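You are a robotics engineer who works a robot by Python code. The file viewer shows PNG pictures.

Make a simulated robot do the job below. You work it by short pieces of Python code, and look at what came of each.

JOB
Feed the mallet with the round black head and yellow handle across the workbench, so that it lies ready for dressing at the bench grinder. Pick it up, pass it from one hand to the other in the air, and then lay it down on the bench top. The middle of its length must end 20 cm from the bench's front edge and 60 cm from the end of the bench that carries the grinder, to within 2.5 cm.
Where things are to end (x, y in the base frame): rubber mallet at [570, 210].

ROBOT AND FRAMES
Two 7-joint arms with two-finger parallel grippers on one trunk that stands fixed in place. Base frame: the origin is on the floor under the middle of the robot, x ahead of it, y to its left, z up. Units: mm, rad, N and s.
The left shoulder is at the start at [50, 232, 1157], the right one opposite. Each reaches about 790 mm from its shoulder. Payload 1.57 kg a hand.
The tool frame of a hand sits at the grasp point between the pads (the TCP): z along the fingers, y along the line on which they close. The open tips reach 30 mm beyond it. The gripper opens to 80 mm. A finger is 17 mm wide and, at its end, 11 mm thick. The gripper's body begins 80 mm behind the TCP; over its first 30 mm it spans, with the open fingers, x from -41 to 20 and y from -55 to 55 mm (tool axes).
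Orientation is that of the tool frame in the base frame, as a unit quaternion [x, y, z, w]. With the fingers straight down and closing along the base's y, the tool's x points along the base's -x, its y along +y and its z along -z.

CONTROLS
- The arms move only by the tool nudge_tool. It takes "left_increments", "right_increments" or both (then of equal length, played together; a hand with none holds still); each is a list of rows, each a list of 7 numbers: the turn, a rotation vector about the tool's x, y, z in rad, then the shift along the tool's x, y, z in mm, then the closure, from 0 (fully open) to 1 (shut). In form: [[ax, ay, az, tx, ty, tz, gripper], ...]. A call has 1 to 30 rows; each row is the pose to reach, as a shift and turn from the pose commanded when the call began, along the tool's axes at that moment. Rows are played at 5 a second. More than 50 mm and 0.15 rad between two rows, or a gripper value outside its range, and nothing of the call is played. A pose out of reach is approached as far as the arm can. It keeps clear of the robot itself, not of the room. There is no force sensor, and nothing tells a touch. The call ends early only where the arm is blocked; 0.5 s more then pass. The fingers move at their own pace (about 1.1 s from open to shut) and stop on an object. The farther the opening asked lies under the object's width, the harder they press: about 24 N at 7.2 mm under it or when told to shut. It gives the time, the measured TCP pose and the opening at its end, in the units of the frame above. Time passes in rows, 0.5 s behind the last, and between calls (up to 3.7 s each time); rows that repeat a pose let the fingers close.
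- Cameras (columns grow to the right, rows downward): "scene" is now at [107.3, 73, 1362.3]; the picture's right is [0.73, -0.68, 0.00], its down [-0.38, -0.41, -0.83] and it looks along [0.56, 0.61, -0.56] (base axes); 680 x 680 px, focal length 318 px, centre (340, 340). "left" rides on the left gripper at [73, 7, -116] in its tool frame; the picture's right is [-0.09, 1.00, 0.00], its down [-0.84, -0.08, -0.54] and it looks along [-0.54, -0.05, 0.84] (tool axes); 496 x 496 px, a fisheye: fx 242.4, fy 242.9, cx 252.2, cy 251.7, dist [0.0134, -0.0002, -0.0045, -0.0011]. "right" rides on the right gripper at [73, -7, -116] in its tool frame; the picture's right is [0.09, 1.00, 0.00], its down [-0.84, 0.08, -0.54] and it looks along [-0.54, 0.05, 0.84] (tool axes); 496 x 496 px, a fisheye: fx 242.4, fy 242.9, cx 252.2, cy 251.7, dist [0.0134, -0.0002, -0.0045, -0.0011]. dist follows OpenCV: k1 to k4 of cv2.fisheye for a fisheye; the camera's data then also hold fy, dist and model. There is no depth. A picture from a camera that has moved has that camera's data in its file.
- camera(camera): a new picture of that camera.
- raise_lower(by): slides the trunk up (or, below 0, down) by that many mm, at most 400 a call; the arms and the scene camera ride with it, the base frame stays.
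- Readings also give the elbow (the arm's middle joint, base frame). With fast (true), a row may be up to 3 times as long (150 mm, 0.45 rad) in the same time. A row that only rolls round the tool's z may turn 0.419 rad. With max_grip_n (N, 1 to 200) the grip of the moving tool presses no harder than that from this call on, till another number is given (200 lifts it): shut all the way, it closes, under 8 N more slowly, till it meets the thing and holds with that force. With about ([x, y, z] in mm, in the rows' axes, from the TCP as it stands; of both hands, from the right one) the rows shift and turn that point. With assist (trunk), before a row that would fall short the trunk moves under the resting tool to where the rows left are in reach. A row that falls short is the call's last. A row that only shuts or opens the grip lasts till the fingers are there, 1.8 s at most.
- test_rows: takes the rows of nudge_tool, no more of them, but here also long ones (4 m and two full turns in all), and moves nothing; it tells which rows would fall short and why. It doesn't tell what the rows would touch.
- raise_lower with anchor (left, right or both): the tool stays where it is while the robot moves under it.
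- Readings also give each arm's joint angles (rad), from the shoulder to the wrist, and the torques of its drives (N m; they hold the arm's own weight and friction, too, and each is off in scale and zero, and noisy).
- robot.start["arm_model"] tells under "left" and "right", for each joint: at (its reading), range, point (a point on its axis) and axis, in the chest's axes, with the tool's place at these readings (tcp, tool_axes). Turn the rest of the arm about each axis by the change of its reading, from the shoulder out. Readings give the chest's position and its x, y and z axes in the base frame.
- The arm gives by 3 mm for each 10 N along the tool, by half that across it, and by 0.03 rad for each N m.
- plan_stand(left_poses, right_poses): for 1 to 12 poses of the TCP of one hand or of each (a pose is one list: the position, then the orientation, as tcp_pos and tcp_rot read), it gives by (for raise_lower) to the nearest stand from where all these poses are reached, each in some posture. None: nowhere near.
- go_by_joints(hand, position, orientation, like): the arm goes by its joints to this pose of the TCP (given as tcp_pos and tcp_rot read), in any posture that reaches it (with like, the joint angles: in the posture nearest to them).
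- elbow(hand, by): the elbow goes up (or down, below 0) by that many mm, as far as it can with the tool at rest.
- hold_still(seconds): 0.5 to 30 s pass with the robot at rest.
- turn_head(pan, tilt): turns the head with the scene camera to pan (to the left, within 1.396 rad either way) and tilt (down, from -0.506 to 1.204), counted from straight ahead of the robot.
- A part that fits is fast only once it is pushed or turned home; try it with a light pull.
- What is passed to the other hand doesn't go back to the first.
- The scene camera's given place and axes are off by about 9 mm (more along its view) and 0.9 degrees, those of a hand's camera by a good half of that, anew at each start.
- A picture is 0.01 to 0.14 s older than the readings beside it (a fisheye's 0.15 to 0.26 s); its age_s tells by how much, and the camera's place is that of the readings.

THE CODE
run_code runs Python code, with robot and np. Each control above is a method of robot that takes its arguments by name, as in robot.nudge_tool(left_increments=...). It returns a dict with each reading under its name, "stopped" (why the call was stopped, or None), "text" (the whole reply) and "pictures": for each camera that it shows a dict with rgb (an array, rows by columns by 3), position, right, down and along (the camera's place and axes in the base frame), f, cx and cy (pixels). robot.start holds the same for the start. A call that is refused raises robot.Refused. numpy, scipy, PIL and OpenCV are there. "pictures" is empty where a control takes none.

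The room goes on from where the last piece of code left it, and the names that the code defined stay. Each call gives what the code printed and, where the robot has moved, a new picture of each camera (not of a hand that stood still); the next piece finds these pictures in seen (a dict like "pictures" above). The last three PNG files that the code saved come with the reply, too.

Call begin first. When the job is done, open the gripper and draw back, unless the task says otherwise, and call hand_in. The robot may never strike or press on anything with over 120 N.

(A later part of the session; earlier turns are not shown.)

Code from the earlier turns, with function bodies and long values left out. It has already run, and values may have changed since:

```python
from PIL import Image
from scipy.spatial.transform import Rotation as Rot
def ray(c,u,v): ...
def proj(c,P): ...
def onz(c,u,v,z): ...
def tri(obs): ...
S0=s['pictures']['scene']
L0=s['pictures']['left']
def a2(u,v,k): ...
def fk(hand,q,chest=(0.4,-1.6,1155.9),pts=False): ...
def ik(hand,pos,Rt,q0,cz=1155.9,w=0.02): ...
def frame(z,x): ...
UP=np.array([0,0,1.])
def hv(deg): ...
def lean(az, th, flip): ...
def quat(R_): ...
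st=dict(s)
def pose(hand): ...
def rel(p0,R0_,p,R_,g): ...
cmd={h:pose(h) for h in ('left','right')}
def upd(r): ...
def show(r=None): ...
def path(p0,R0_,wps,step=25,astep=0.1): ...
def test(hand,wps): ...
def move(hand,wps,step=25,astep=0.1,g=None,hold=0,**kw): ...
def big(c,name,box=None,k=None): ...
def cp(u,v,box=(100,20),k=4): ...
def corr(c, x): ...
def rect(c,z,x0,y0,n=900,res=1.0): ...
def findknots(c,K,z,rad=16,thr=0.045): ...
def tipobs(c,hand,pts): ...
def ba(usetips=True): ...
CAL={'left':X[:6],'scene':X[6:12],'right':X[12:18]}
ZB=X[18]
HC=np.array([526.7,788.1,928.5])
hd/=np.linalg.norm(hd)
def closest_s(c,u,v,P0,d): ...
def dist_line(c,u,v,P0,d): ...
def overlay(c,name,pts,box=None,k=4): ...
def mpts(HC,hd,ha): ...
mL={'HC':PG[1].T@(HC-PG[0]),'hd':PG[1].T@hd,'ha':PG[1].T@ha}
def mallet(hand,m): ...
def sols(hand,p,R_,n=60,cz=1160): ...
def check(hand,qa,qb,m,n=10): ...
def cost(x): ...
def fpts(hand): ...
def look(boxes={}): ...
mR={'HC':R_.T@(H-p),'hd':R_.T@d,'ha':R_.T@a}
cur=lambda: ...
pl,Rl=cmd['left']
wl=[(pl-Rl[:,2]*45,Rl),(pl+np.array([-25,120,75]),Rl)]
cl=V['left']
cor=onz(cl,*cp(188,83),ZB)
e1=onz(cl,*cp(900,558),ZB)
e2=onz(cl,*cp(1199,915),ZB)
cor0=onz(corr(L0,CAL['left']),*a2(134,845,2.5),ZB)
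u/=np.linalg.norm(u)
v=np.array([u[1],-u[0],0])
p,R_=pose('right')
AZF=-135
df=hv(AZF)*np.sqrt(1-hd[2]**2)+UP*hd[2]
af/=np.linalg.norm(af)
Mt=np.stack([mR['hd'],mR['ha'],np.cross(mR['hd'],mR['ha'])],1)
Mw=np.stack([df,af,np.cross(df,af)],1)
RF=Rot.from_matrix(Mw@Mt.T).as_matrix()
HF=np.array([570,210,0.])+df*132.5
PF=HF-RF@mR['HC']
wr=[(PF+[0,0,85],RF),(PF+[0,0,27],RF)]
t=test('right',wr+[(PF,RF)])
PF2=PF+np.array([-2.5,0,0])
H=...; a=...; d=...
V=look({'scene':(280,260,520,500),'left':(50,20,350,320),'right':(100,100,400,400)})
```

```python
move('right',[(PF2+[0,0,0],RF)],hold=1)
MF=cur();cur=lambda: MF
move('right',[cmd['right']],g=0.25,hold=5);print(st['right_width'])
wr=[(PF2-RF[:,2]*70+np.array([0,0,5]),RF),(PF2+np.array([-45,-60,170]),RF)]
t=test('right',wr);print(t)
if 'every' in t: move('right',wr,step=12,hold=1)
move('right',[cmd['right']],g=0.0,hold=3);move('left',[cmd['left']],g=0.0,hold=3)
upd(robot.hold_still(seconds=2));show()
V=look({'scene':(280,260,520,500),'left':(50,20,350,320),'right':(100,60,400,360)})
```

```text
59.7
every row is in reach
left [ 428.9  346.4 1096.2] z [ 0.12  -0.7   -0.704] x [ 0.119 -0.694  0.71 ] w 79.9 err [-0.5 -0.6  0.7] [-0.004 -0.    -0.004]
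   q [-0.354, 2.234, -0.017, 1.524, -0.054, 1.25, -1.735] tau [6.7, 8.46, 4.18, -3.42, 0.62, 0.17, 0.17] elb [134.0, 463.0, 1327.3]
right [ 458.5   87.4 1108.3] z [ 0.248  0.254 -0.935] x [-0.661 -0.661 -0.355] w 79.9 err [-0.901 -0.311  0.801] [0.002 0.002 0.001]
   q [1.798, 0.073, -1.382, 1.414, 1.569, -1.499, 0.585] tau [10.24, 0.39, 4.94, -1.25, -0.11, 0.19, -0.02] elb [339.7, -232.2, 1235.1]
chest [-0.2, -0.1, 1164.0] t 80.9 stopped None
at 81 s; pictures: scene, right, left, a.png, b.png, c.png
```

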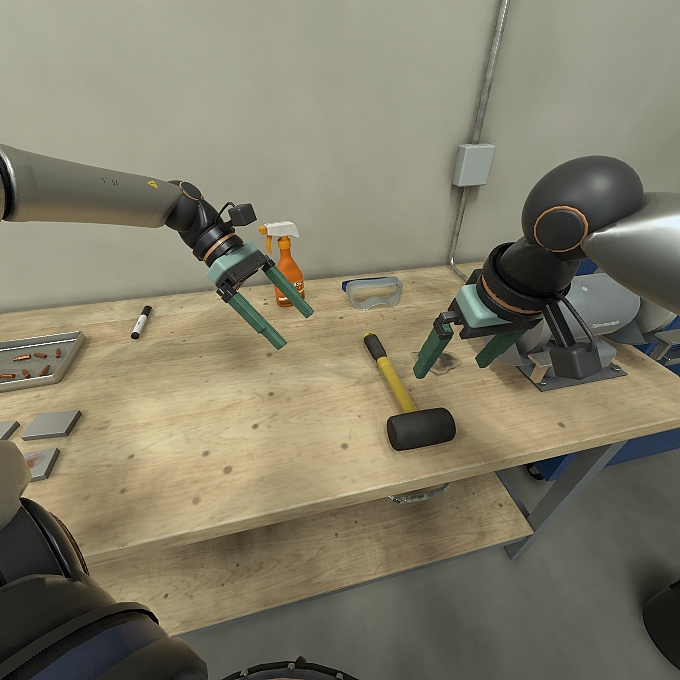

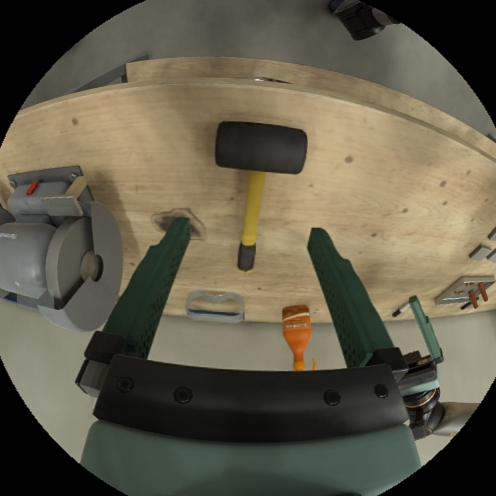

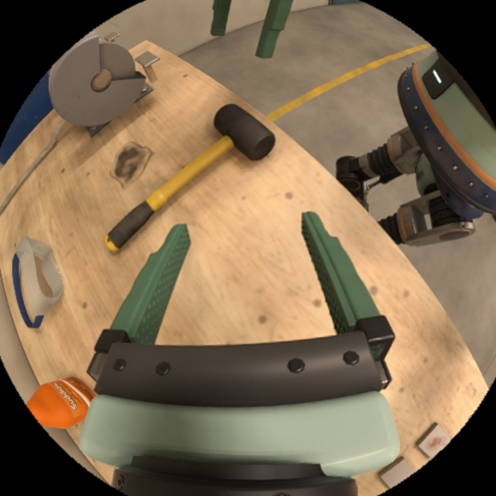

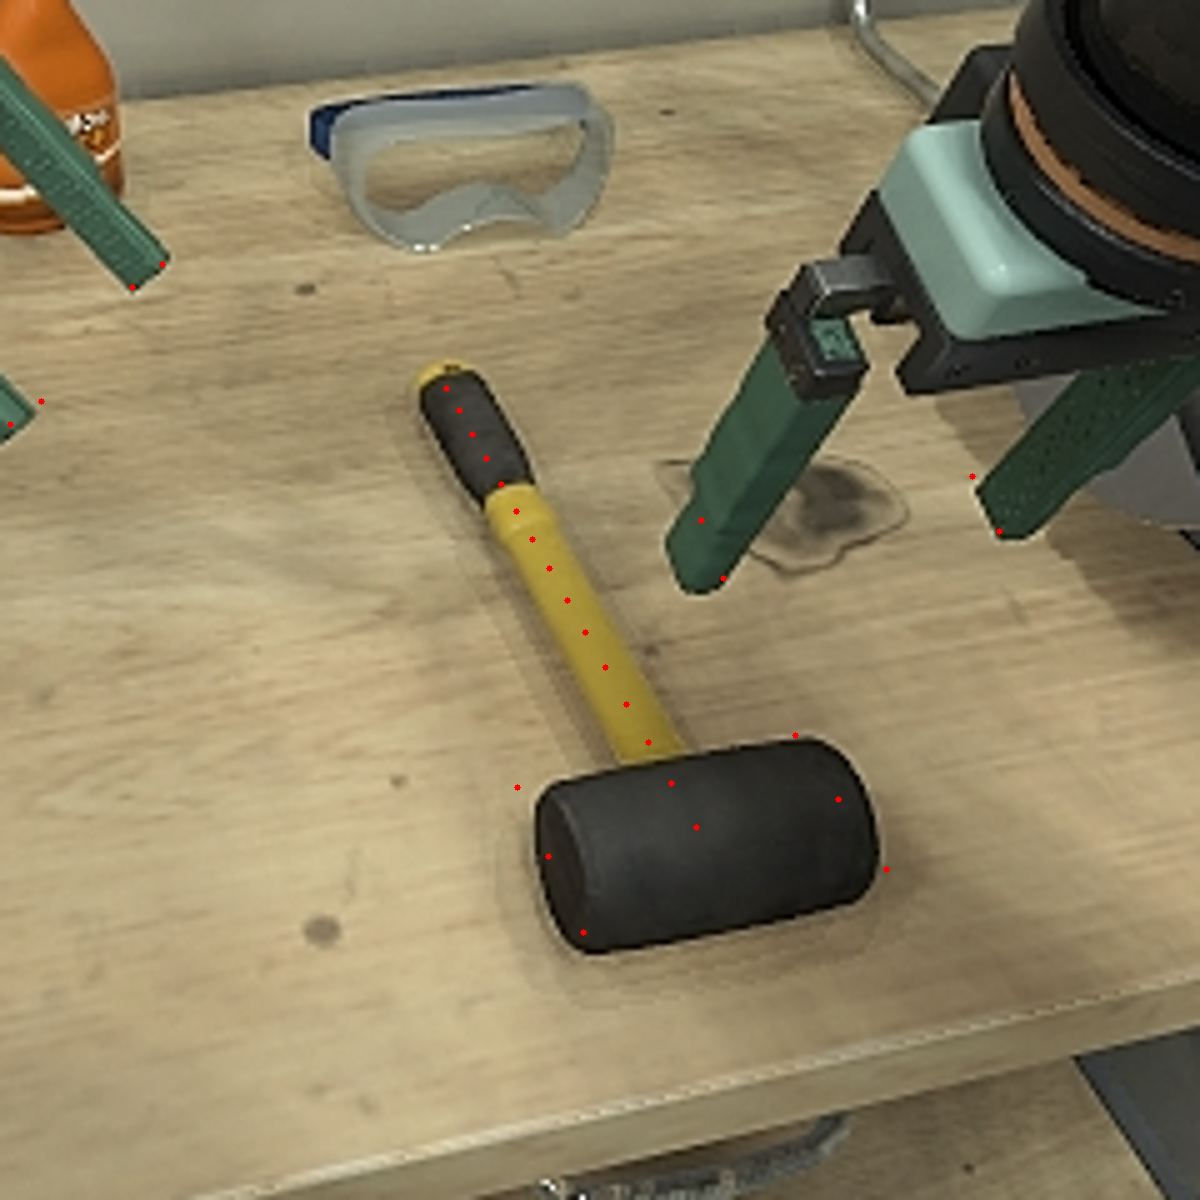

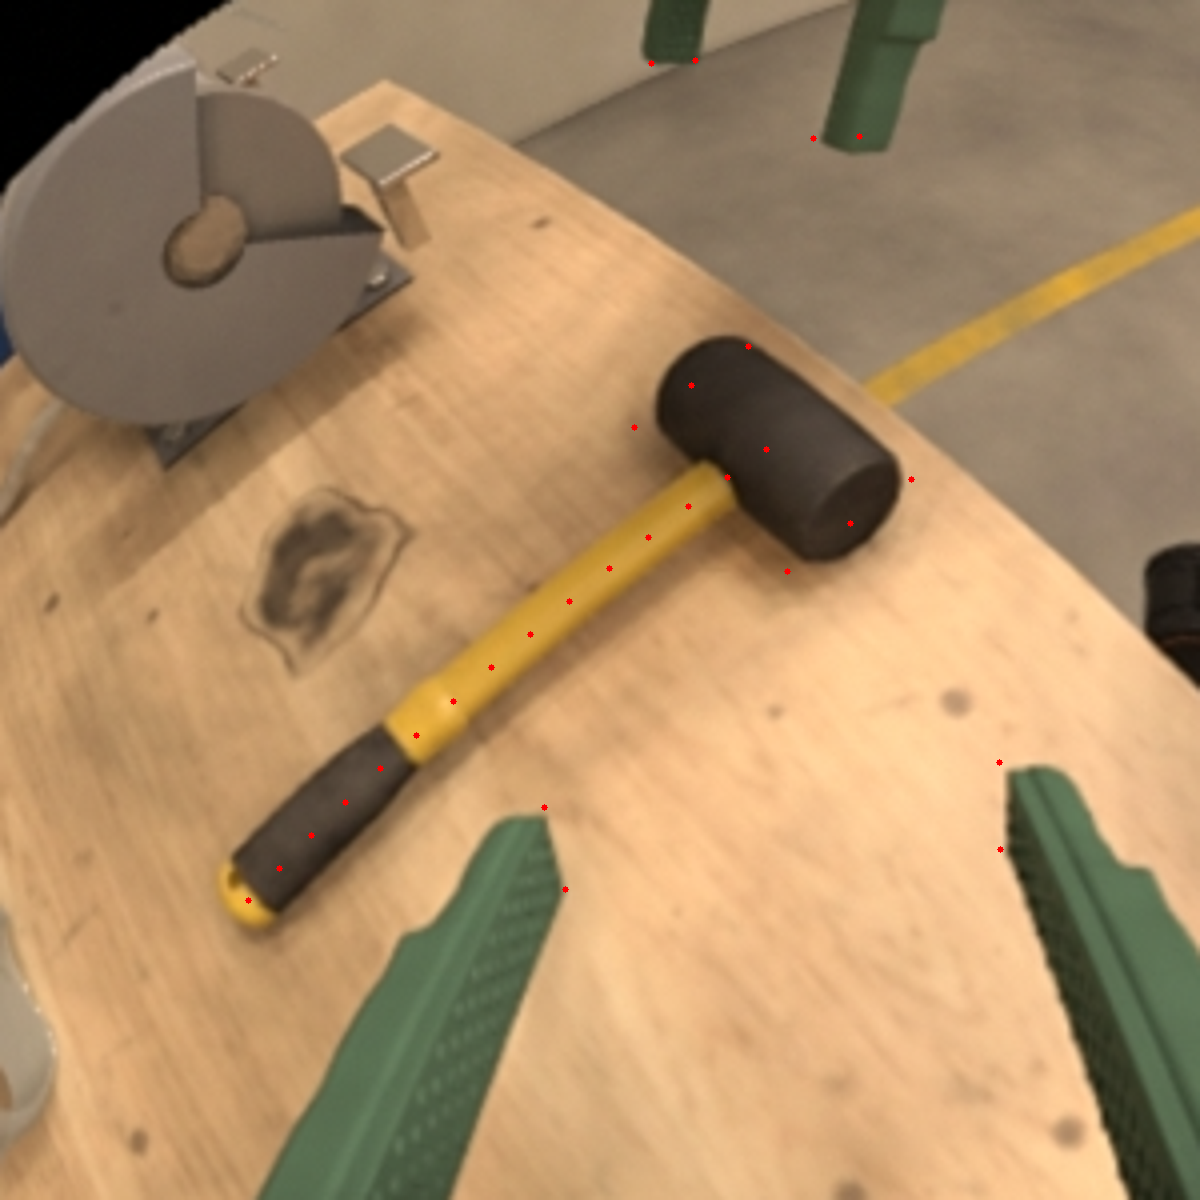

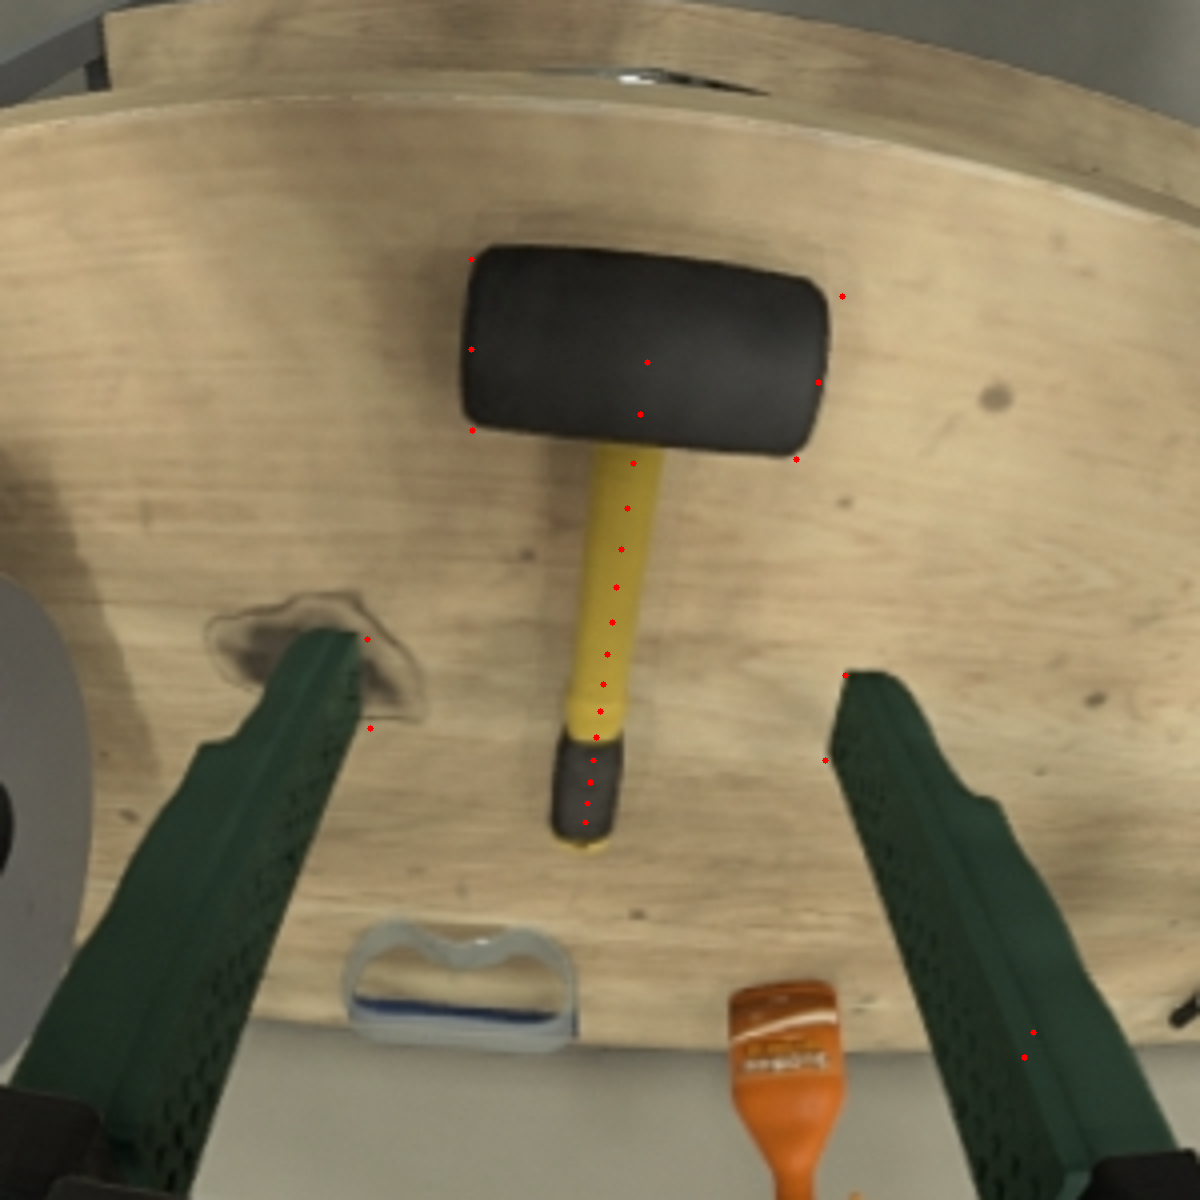

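```python
bs=(280,260);bl=(50,20);br=(100,60)
hc,e=tri([(V['scene'],*cp(706,846,bs,5)),(V['left'],*cp(778,448,bl)),(V['right'],*cp(647,349,br))]);print('head',hc,e)
butt=onz(V['left'],*cp(232,915,bl),911);print('butt',butt)
dd=(hc-butt)/np.linalg.norm(hc-butt);mid=(hc+dd*28+butt)/2;print('len',np.linalg.norm(hc-butt)+28,'mid',mid)
E=np.array([onz(V['right'],*cp(u_,v_,br),ZB) for u_,v_ in((100,116),(400,96),(700,112),(1000,170))]+[onz(V['left'],*cp(u_,v_,bl),ZB) for u_,v_ in((385,81),(600,203),(1000,495),(1199,680))])
c0=E.mean(0);u=np.linalg.svd(E-c0)[2][0];u*=np.sign(u[1]);v=np.array([u[1],-u[0],0])
print('from front',(mid-c0)@v,'from end',(mid-E[4])@u,(mid-cor0)@u,'edge res',(E-c0)@v)
upd(robot.hold_still(seconds=4))
n=robot.camera(camera='left')['pictures']['left']
print('changed px',(np.abs(n['rgb'].astype(int)-V['left']['rgb'].astype(int)).max(2)>45).sum())
upd(robot.turn_head(pan=0.826,tilt=0.59));upd(robot.hold_still(seconds=.5))
Sx=robot.camera(camera='scene')['pictures']['scene']
Image.fromarray(np.hstack([S0['rgb'],Sx['rgb']])).save('a.png')
```

```text
head [470.333 113.863 926.133] [1.6, 1.3, 1.7]
butt [675.563 321.788 911.   ]
len 320.5430967732935 mid [563.126 207.875 919.291]
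from front 198.40748947807117 from end 595.6526757393805 596.2217827319223 edge res [ 0.776  1.446  1.279  2.289 -0.961 -0.117 -2.153 -2.559]
changed px 0
at 87 s; pictures: scene, a.png
```

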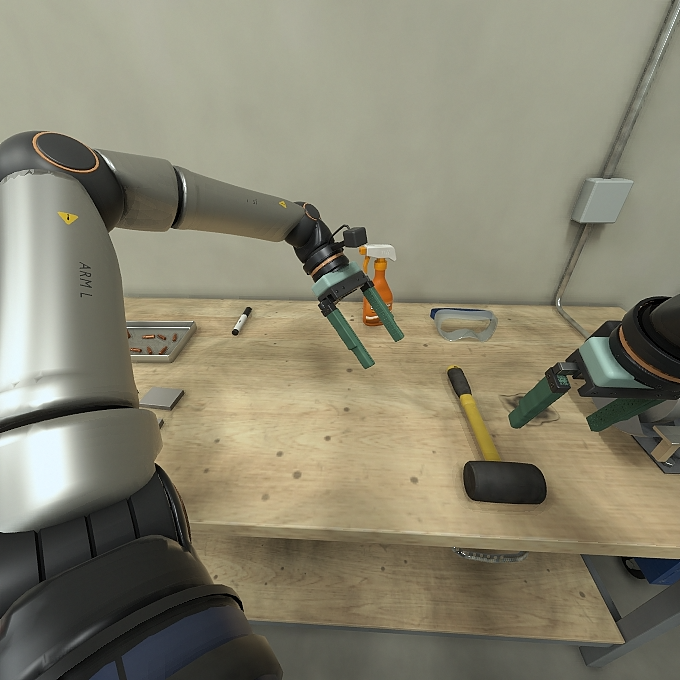

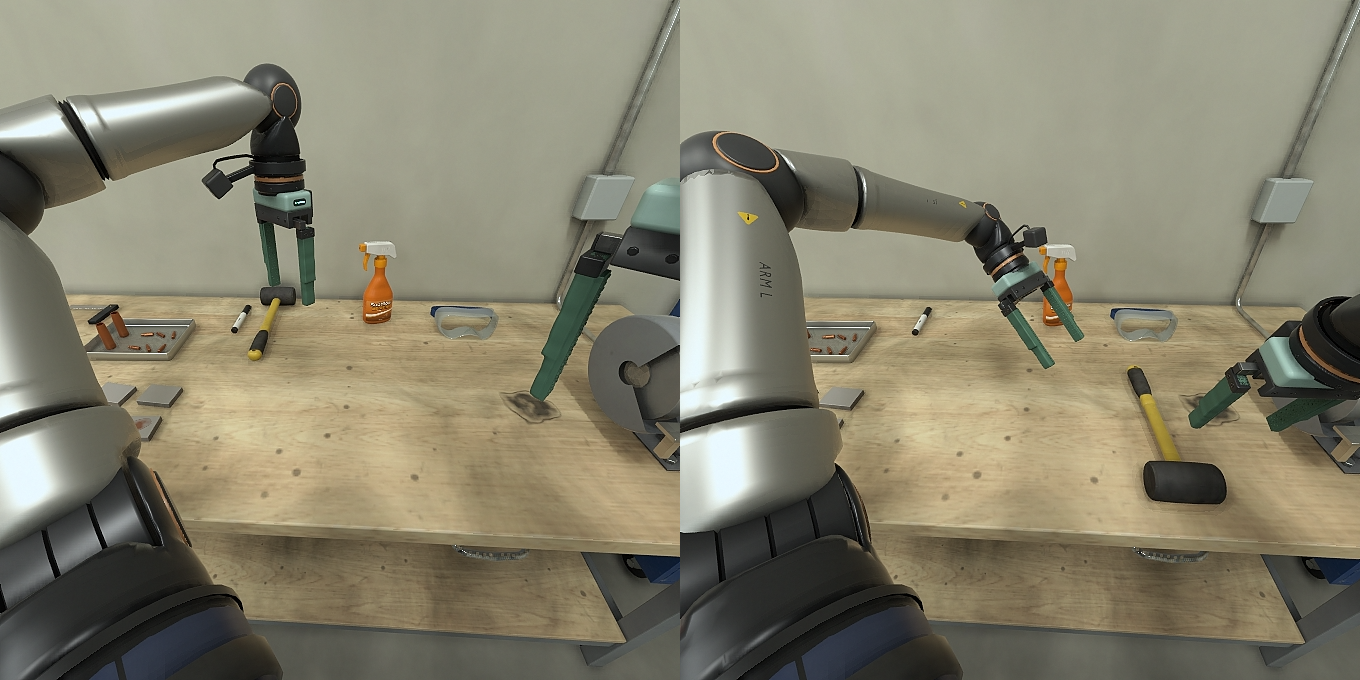

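Request:
hand_in()

```text
Handed in.
```

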